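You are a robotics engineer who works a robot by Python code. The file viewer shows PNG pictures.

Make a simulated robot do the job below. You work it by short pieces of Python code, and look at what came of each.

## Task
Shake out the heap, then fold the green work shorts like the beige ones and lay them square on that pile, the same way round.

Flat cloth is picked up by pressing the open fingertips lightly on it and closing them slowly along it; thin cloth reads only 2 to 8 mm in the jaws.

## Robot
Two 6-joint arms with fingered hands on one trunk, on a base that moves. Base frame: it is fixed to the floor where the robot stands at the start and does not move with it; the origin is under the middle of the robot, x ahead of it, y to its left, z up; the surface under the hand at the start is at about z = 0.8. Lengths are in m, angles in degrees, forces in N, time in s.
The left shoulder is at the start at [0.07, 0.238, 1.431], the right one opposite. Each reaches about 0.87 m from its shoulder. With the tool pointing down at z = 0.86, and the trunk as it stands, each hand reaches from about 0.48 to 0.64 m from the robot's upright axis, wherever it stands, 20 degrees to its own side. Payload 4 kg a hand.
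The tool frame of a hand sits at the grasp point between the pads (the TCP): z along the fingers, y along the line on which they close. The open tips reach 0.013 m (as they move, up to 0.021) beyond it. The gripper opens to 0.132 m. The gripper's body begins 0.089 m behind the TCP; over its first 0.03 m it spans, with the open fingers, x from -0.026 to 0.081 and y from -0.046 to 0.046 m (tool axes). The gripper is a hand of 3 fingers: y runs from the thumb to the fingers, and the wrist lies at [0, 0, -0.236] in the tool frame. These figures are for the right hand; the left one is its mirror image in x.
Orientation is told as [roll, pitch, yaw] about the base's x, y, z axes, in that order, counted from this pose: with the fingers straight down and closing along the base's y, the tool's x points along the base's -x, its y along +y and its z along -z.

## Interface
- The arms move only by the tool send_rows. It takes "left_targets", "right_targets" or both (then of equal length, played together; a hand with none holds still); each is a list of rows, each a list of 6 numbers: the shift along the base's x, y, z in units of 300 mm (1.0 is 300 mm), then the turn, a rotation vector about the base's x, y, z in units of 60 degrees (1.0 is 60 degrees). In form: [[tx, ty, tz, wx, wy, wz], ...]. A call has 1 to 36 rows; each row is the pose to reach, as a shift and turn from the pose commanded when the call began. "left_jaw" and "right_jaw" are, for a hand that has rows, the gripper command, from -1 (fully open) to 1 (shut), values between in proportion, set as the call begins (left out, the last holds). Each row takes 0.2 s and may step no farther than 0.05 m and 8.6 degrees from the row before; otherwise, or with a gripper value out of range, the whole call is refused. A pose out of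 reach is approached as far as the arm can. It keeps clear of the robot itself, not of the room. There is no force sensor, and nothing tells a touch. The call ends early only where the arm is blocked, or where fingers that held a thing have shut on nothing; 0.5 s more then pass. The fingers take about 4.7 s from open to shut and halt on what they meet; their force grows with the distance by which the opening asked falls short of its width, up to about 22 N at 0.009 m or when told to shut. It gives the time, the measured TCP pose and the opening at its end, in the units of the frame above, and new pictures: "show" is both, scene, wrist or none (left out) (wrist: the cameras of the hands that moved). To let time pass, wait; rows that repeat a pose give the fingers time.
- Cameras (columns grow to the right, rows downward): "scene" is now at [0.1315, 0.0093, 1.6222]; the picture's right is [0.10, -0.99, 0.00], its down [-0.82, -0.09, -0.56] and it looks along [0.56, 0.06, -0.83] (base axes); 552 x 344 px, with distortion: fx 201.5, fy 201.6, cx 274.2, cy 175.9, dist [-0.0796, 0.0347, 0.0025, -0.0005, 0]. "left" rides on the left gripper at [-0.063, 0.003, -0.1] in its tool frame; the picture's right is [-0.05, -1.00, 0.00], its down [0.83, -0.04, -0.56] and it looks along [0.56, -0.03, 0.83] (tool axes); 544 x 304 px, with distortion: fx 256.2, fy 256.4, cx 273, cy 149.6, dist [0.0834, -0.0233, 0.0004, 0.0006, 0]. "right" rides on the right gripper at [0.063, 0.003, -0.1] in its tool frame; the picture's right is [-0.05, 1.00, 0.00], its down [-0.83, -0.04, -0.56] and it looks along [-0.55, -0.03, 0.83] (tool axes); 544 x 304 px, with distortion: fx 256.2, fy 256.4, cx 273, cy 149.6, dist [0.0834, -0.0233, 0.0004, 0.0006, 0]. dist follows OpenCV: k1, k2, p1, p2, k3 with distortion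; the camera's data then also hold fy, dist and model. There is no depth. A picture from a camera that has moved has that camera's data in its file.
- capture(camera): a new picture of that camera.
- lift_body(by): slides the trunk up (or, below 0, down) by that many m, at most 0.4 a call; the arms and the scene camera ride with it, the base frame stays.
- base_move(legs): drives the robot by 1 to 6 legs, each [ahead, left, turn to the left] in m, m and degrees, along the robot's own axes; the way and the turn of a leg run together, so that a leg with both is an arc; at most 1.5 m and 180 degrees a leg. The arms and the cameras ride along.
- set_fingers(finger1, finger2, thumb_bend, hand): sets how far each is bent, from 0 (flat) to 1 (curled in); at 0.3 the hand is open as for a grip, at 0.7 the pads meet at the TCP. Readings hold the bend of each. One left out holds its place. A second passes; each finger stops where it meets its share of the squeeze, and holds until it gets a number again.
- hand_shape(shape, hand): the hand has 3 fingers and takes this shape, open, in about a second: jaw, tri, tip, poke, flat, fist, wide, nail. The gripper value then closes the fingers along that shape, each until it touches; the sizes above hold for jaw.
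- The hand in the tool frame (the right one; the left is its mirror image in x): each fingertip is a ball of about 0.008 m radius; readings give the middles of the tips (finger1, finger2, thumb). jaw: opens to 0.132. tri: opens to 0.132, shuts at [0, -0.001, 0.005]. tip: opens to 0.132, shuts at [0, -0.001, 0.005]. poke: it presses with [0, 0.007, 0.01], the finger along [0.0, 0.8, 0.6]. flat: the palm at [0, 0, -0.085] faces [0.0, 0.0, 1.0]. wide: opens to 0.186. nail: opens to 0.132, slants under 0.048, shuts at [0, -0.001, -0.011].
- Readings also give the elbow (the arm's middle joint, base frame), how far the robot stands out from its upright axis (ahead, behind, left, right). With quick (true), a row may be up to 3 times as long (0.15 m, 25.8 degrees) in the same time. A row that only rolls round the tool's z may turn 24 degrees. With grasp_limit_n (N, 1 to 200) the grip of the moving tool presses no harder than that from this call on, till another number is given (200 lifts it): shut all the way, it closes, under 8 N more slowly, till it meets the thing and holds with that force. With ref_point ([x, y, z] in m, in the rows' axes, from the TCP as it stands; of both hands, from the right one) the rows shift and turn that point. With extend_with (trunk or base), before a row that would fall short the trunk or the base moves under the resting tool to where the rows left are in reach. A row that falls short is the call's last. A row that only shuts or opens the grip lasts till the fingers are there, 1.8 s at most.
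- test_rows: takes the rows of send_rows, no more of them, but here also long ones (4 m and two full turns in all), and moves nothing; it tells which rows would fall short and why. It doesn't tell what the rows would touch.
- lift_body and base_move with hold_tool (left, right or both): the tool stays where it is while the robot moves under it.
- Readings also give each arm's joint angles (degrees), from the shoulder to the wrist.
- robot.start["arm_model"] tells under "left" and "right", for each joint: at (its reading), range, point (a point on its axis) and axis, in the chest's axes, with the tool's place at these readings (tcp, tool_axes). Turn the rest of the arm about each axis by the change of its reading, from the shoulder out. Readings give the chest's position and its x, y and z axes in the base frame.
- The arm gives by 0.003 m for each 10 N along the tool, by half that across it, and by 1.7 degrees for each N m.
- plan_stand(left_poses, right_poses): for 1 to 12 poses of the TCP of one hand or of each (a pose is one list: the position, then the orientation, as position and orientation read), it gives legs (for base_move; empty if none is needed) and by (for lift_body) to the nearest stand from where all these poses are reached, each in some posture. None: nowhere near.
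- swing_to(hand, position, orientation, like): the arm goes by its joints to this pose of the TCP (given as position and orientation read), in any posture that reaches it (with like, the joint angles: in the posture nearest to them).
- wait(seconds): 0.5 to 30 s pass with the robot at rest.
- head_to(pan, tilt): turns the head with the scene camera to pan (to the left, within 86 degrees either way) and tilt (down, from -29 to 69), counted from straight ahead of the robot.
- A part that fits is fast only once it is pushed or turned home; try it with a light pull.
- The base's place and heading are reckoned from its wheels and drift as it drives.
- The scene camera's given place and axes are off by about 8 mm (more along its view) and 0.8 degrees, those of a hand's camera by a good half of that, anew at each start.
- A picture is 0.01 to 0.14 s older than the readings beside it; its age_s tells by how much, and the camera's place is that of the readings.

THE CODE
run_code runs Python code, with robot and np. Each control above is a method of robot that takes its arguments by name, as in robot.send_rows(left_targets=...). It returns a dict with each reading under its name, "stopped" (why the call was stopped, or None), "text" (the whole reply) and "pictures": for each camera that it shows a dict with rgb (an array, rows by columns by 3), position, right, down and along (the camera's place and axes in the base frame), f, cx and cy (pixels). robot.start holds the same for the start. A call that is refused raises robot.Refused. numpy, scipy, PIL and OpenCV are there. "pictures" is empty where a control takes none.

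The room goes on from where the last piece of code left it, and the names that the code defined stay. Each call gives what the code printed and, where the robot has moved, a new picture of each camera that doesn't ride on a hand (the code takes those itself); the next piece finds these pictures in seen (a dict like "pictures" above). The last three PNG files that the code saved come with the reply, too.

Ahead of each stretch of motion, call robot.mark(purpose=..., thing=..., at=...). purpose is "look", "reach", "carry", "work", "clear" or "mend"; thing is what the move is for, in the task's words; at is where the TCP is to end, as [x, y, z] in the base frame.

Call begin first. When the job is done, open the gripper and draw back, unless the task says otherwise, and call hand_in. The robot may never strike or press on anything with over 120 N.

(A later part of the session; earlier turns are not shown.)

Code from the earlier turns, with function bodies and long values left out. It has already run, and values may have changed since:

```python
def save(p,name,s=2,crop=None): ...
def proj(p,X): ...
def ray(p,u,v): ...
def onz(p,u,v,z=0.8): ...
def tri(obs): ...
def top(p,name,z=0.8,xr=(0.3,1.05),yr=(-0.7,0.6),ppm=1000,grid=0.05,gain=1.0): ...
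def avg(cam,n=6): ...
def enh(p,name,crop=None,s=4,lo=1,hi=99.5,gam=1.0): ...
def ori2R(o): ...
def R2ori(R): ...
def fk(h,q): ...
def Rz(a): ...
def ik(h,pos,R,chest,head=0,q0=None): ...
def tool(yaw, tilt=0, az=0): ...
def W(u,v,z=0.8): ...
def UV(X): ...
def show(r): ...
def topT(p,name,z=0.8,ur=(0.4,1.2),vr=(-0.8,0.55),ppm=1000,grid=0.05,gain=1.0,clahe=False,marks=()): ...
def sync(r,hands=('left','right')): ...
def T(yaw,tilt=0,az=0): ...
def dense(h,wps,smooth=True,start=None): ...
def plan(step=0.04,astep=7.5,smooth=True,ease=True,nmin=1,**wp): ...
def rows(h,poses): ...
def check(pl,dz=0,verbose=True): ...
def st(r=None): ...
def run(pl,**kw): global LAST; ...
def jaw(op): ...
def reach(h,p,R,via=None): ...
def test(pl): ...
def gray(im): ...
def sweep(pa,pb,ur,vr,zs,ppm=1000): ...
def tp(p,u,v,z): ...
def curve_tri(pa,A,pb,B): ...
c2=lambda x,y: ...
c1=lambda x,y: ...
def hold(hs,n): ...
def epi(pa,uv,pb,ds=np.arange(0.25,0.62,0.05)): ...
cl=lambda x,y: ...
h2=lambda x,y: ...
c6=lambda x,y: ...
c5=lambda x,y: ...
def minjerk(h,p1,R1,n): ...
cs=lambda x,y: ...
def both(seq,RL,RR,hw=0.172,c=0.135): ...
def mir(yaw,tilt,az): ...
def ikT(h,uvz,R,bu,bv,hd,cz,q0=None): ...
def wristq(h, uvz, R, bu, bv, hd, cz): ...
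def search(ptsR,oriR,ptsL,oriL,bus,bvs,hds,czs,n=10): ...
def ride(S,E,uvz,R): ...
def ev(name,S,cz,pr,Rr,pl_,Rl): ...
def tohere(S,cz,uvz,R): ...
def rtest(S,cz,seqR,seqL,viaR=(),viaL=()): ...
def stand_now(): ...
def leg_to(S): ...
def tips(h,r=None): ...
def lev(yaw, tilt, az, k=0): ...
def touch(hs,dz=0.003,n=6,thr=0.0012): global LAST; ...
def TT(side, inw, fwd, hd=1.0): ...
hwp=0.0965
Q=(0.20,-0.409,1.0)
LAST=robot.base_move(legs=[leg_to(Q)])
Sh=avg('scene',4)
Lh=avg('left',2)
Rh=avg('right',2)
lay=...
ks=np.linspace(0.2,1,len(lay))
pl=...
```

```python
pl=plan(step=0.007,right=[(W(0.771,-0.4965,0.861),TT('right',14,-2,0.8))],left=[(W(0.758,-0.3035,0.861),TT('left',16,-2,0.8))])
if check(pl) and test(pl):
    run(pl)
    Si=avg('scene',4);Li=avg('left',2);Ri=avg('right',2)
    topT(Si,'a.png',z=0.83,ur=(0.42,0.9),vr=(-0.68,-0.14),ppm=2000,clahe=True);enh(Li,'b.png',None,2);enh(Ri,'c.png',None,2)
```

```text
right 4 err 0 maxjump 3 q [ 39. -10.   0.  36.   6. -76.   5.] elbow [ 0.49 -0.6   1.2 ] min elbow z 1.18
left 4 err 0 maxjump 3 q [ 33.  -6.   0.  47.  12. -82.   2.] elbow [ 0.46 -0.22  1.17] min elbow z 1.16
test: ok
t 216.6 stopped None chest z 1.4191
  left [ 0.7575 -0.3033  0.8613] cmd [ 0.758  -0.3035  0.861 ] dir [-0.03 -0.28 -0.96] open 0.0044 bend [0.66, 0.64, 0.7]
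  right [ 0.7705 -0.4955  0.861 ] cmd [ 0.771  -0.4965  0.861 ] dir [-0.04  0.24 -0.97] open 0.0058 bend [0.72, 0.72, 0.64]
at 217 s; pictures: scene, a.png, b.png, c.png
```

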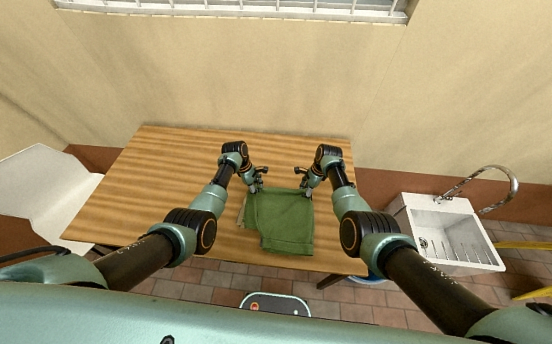

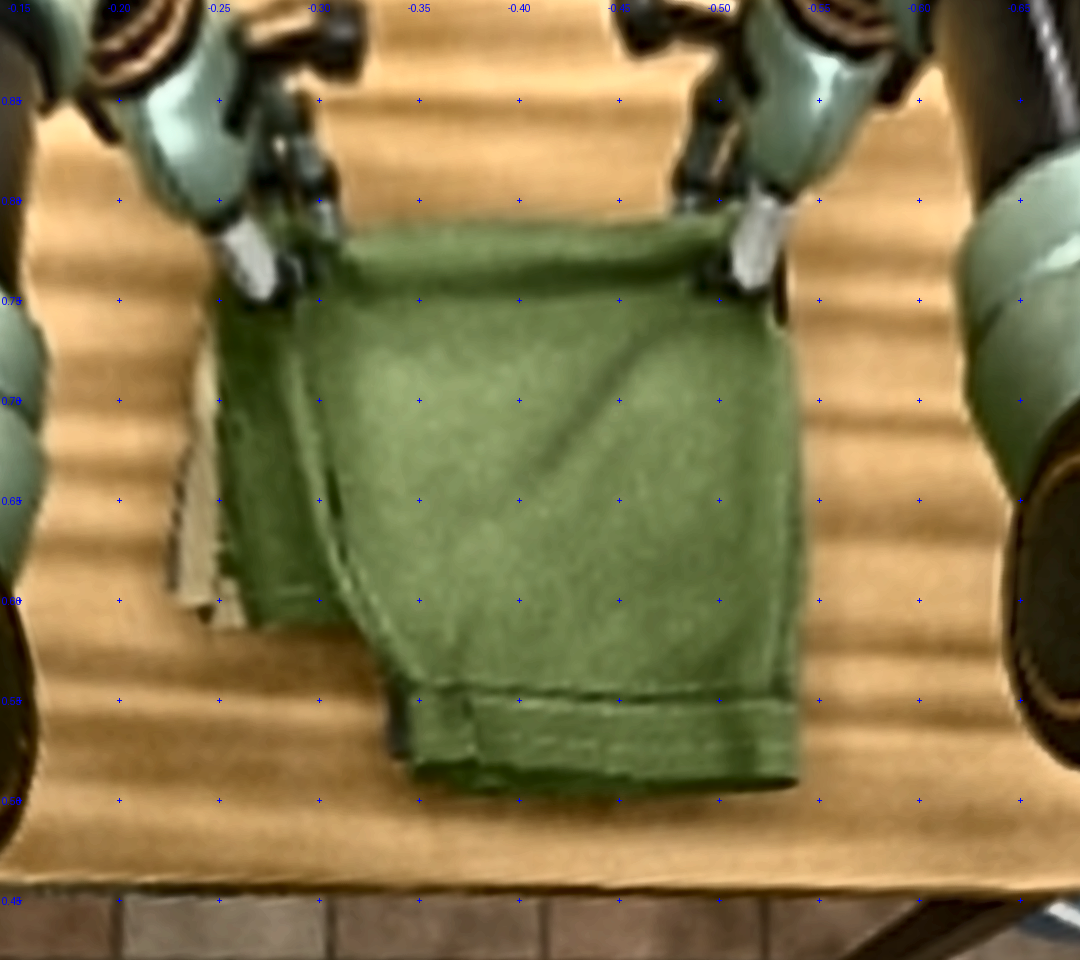

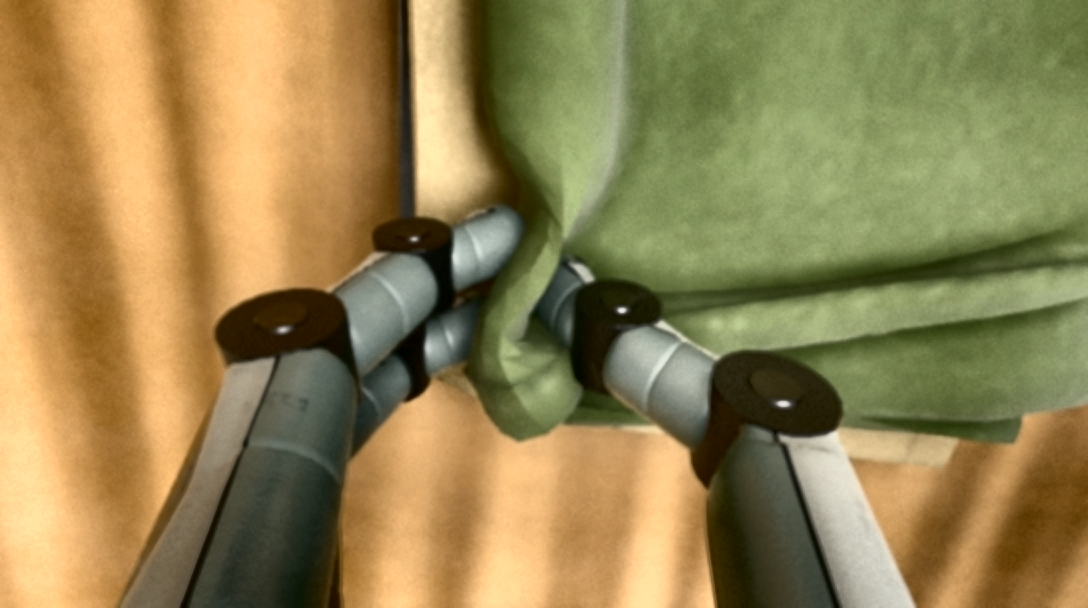

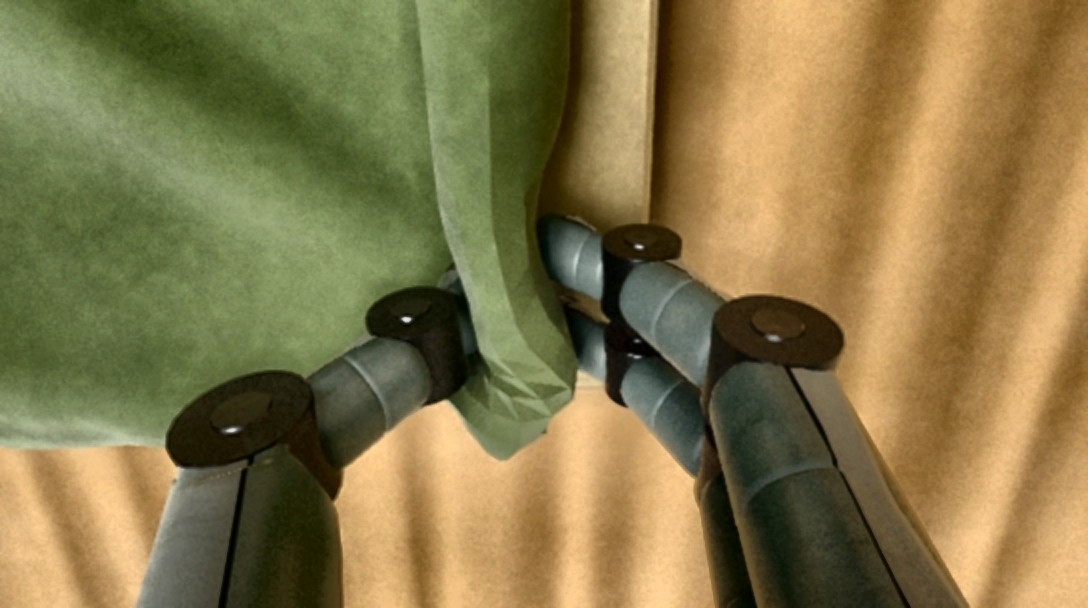

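```python
pl={}
for h,u0,v0,i in [('right',0.771,-0.4965,14),('left',0.758,-0.3035,16)]:
    pl[h]=[(W(u0+du,v0,0.861+dz),TT(h,i,f,0.8)) for du,dz,f in [(0.001,0,-2),(0.003,0,-2),(0.006,0.001,-1),(0.009,0.001,0),(0.012,0.002,1),(0.016,0.003,2),(0.024,0.005,4),(0.034,0.008,7),(0.043,0.013,9),(0.049,0.022,11)]]
if check(pl) and test(pl):
    robot.mark(purpose='clear',thing='folded green work shorts on the pile',at=list(W(0.80,-0.22,1.0)))
    run(pl,left_jaw=jaw(0.04),right_jaw=jaw(0.04))
    Si=avg('scene',4);Li=avg('left',2);Ri=avg('right',2)
    topT(Si,'a.png',z=0.83,ur=(0.42,0.9),vr=(-0.68,-0.14),ppm=2000,clahe=True);enh(Li,'b.png',None,2);enh(Ri,'c.png',None,2)
```

```text
right 10 err 0 maxjump 4 q [ 37. -11.   0.  44.   5. -69.   2.] elbow [ 0.47 -0.6   1.19] min elbow z 1.19
left 10 err 0 maxjump 3 q [ 31.  -6.   0.  53.  11. -73.  -0.] elbow [ 0.45 -0.22  1.16] min elbow z 1.16
test: ok
t 219.2 stopped None chest z 1.4191
  left [ 0.8066 -0.3027  0.8825] cmd [ 0.807  -0.3035  0.883 ] dir [ 0.19 -0.27 -0.94] open 0.0405 bend [0.58, 0.58, 0.58]
  right [ 0.8196 -0.4958  0.883 ] cmd [ 0.82   -0.4965  0.883 ] dir [ 0.18  0.25 -0.95] open 0.0405 bend [0.58, 0.58, 0.58]
at 220 s; pictures: scene, a.png, b.png, c.png
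```

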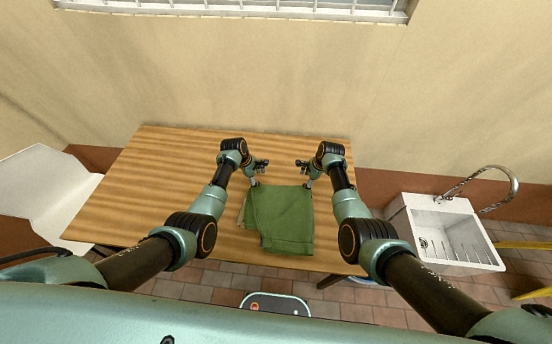

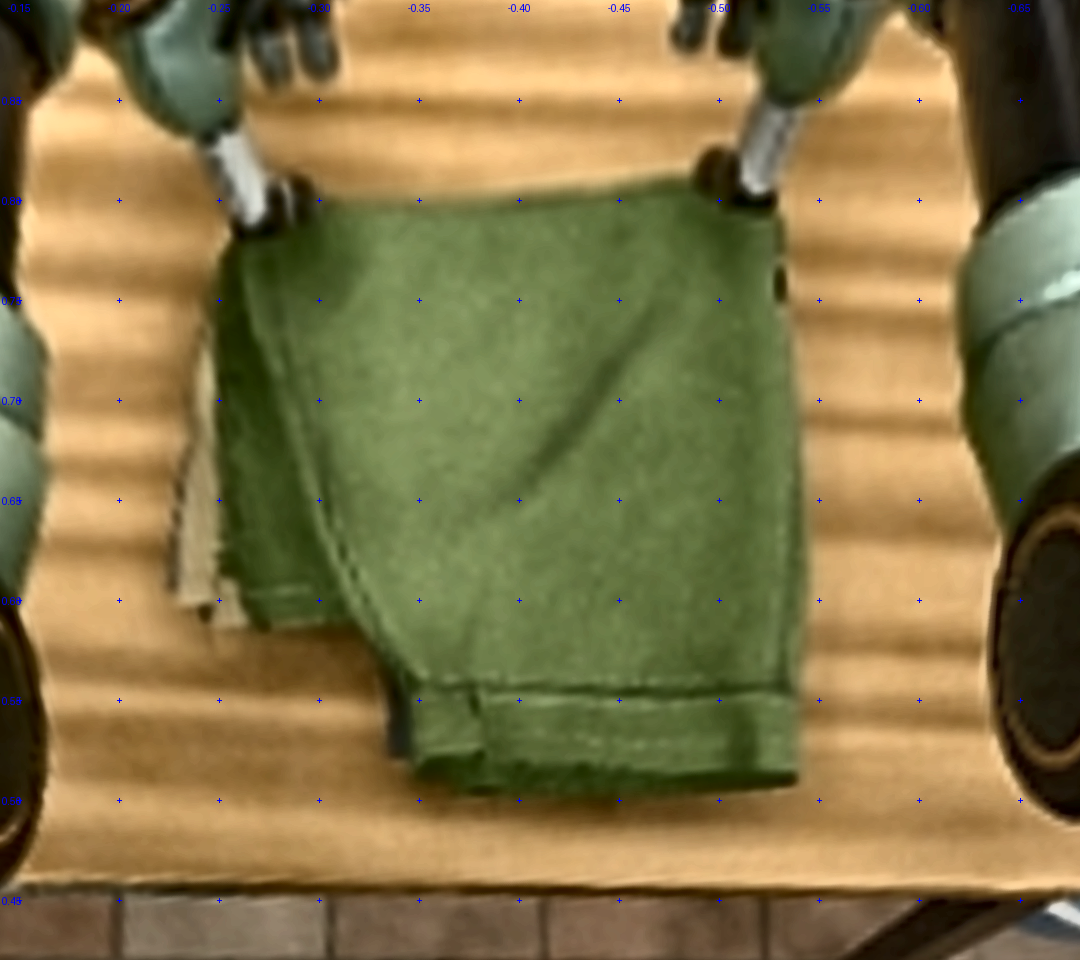

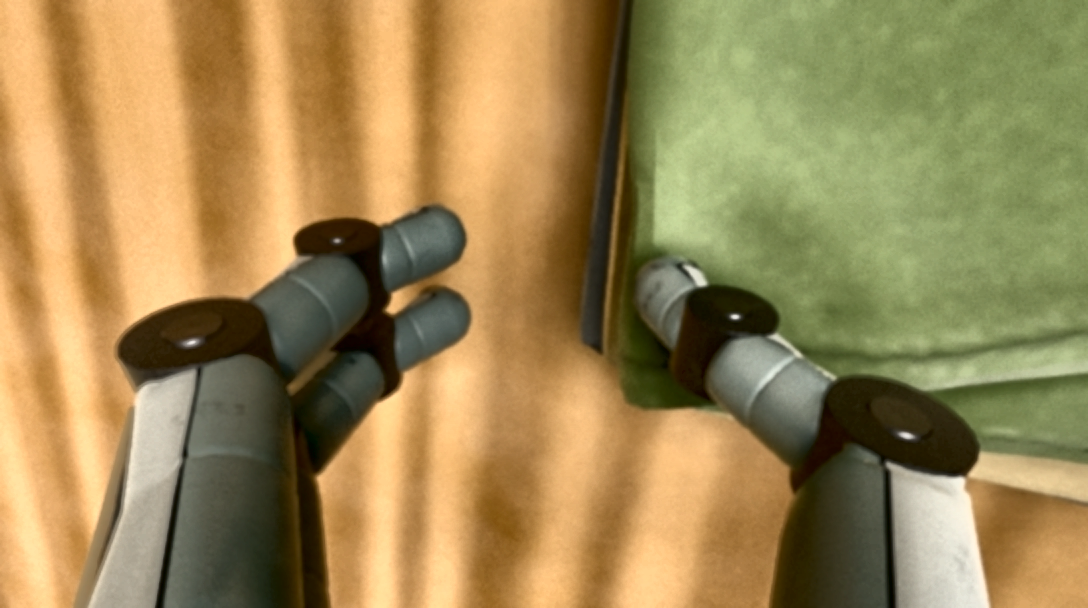

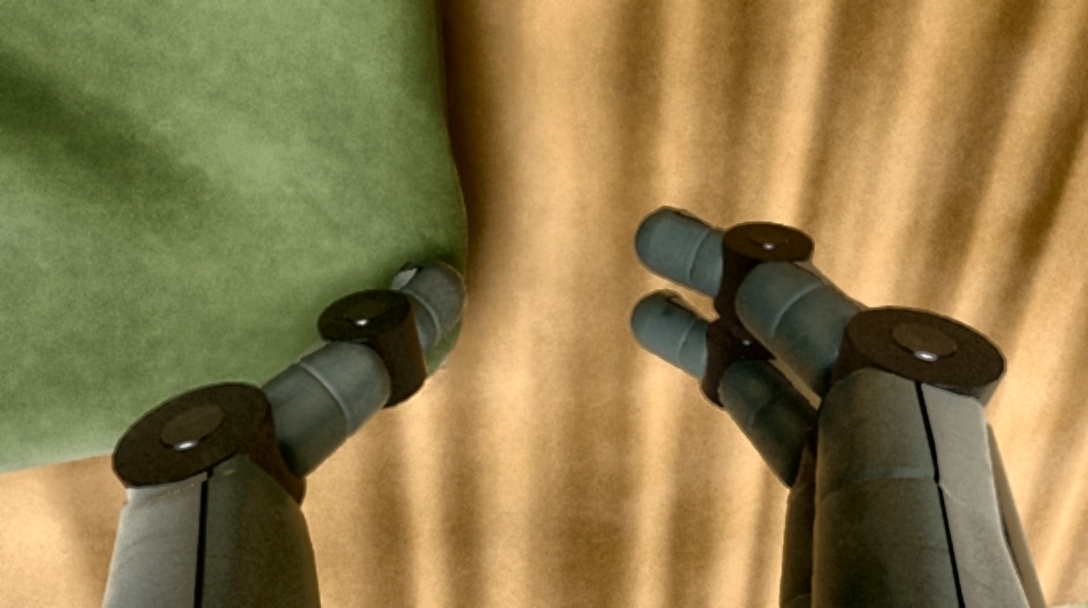

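```python
pl=plan(step=0.04,right=[(W(0.805,-0.53,0.95),TT('right',26,10,0.8)),(W(0.66,-0.68,1.0),TT('right',55,0,0.8))],left=[(W(0.795,-0.27,0.95),TT('left',28,10,0.8)),(W(0.66,-0.13,1.0),TT('left',55,0,0.8))])
if check(pl) and test(pl):
    robot.mark(purpose='clear',thing='folded green work shorts on the pile',at=list(W(0.66,-0.13,1.0)))
    run(pl,left_jaw=-1,right_jaw=-1)
```

```text
right 9 err 0 maxjump 12 q [ 12.  30.   0.  77.  84. -97.  -3.] elbow [ 0.35 -0.82  1.16] min elbow z 1.14
left 9 err 0 maxjump 11 q [ 13.  34.   0.  73.  88. -97.  -6.] elbow [ 0.35 -0.01  1.17] min elbow z 1.15
test: ok
t 221.8 stopped None chest z 1.4191
  left [ 0.6598 -0.1286  1.0003] cmd [ 0.66 -0.13  1.  ] dir [ 0.01 -0.82 -0.57] open 0.1306 bend [0.3, 0.3, 0.31]
  right [ 0.6598 -0.6798  0.9996] cmd [ 0.66 -0.68  1.  ] dir [-0.01  0.82 -0.58] open 0.1302 bend [0.3, 0.3, 0.31]
at 222 s; pictures: scene
```

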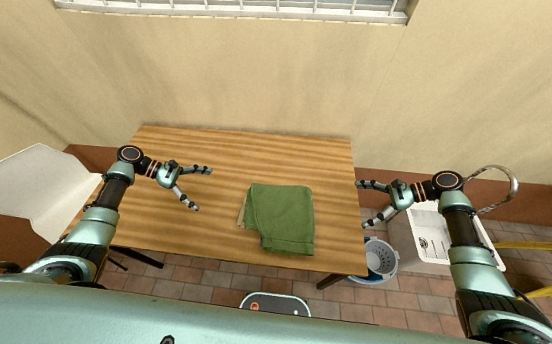

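```python
Sj=avg('scene',8);Lj=avg('left',4);Rj=avg('right',4)
beige=[(0.793,-0.26),(0.796,-0.535),(0.518,-0.541),(0.515,-0.345),(0.587,-0.247),(0.598,-0.228)]
topT(Sj,'a.png',z=0.84,ur=(0.42,0.9),vr=(-0.68,-0.14),ppm=2000,clahe=True,marks=beige);enh(Lj,'b.png',None,2);enh(Rj,'c.png',None,2)
```

```text
at 222 s; pictures: a.png, b.png, c.png
```

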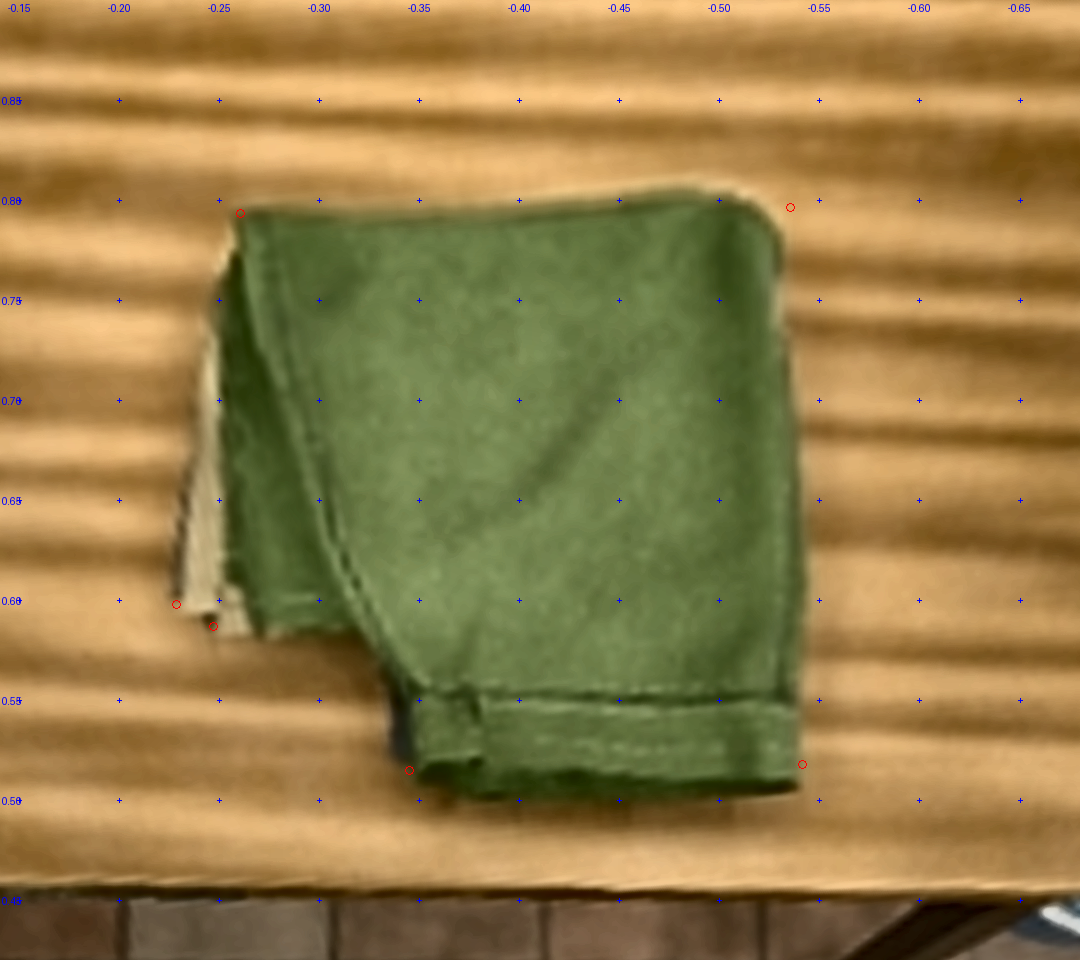

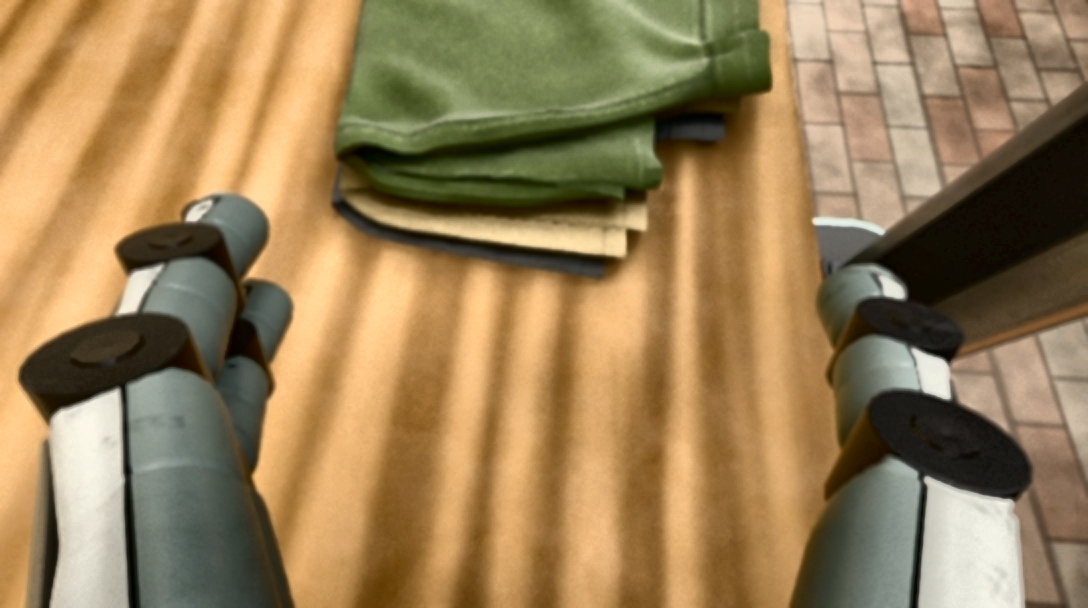

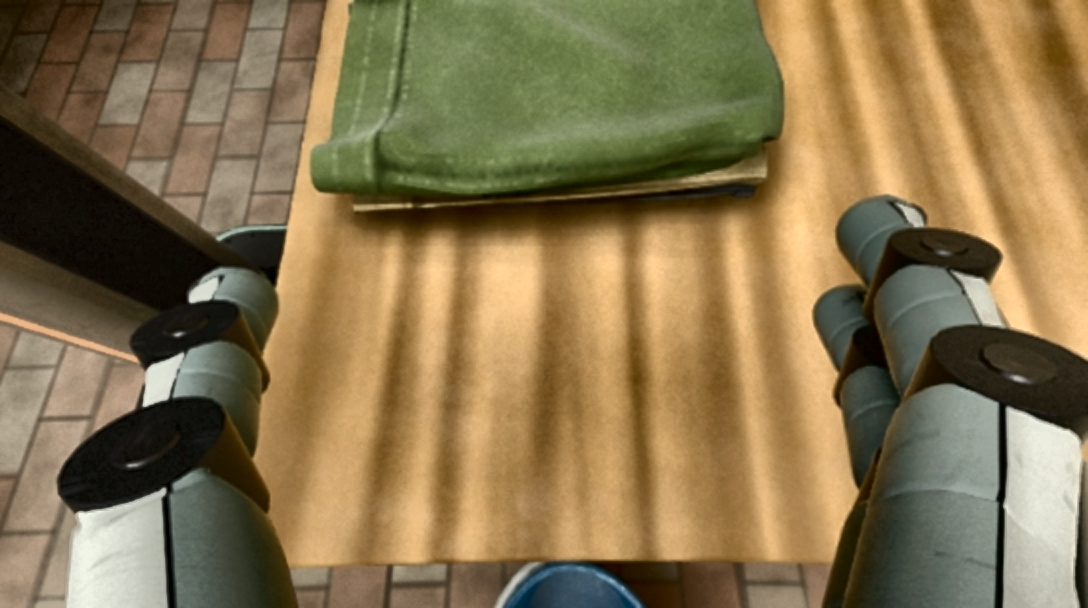

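```python
enh(Lj,'a.png',(155,0,400,150),5);enh(Rj,'b.png',(145,0,405,120),5)
sp=lambda u,v:proj(Sj,W(u,v,0.84))
for n,p,a,b in [('far left',Lj,h2(338,140),sp(0.793,-0.262)),('waist left',Lj,h2(770,80),sp(0.518,-0.35)),('hem',Lj,h2(660,175),sp(0.583,-0.272)),('waist right',Rj,h2(313,175),sp(0.508,-0.539)),('far right',Rj,h2(780,130),sp(0.79,-0.525))]:
    X,e=tri([(p,*a),(Sj,*b)]);print(n,UV(X).round(3),e)
```

```text
far left [ 0.777 -0.267  0.864] [array([-0.7, -0.4]), array([-0. ,  0.2])]
waist left [ 0.516 -0.35   0.845] [array([-0.6, -0.5]), array([-0.2,  0.2])]
hem [ 0.586 -0.273  0.84 ] [array([1.8, 1.4]), array([ 0.5, -0.6])]
waist right [ 0.51  -0.537  0.842] [array([-1.7,  1.4]), array([-0.5, -0.6])]
far right [ 0.791 -0.524  0.847] [array([-4. ,  1.8]), array([-0., -1.])]
at 222 s; pictures: a.png, b.png
```

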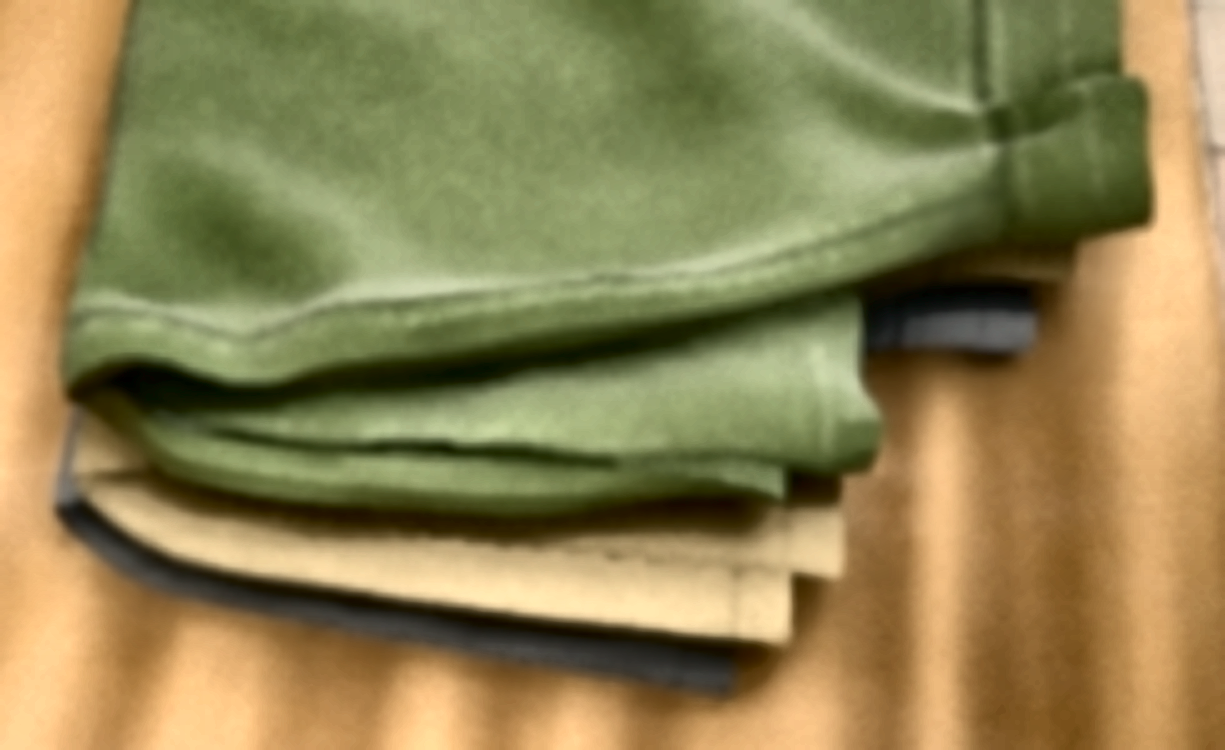

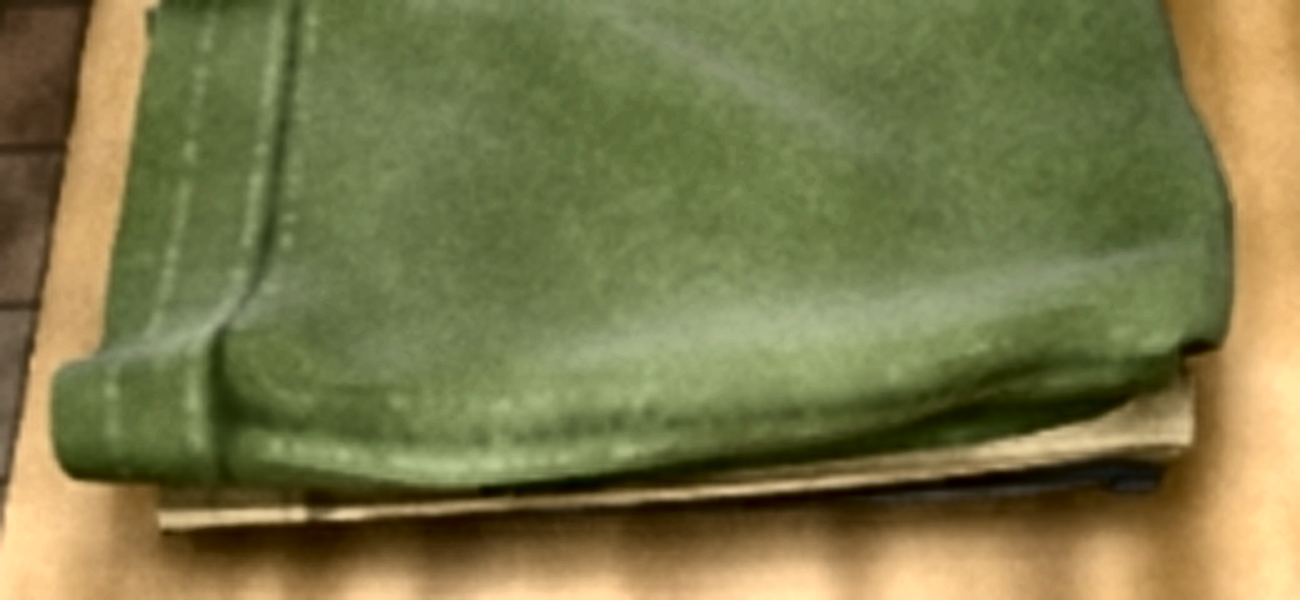

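Request:
hand_in()

```text
Handed in.
```

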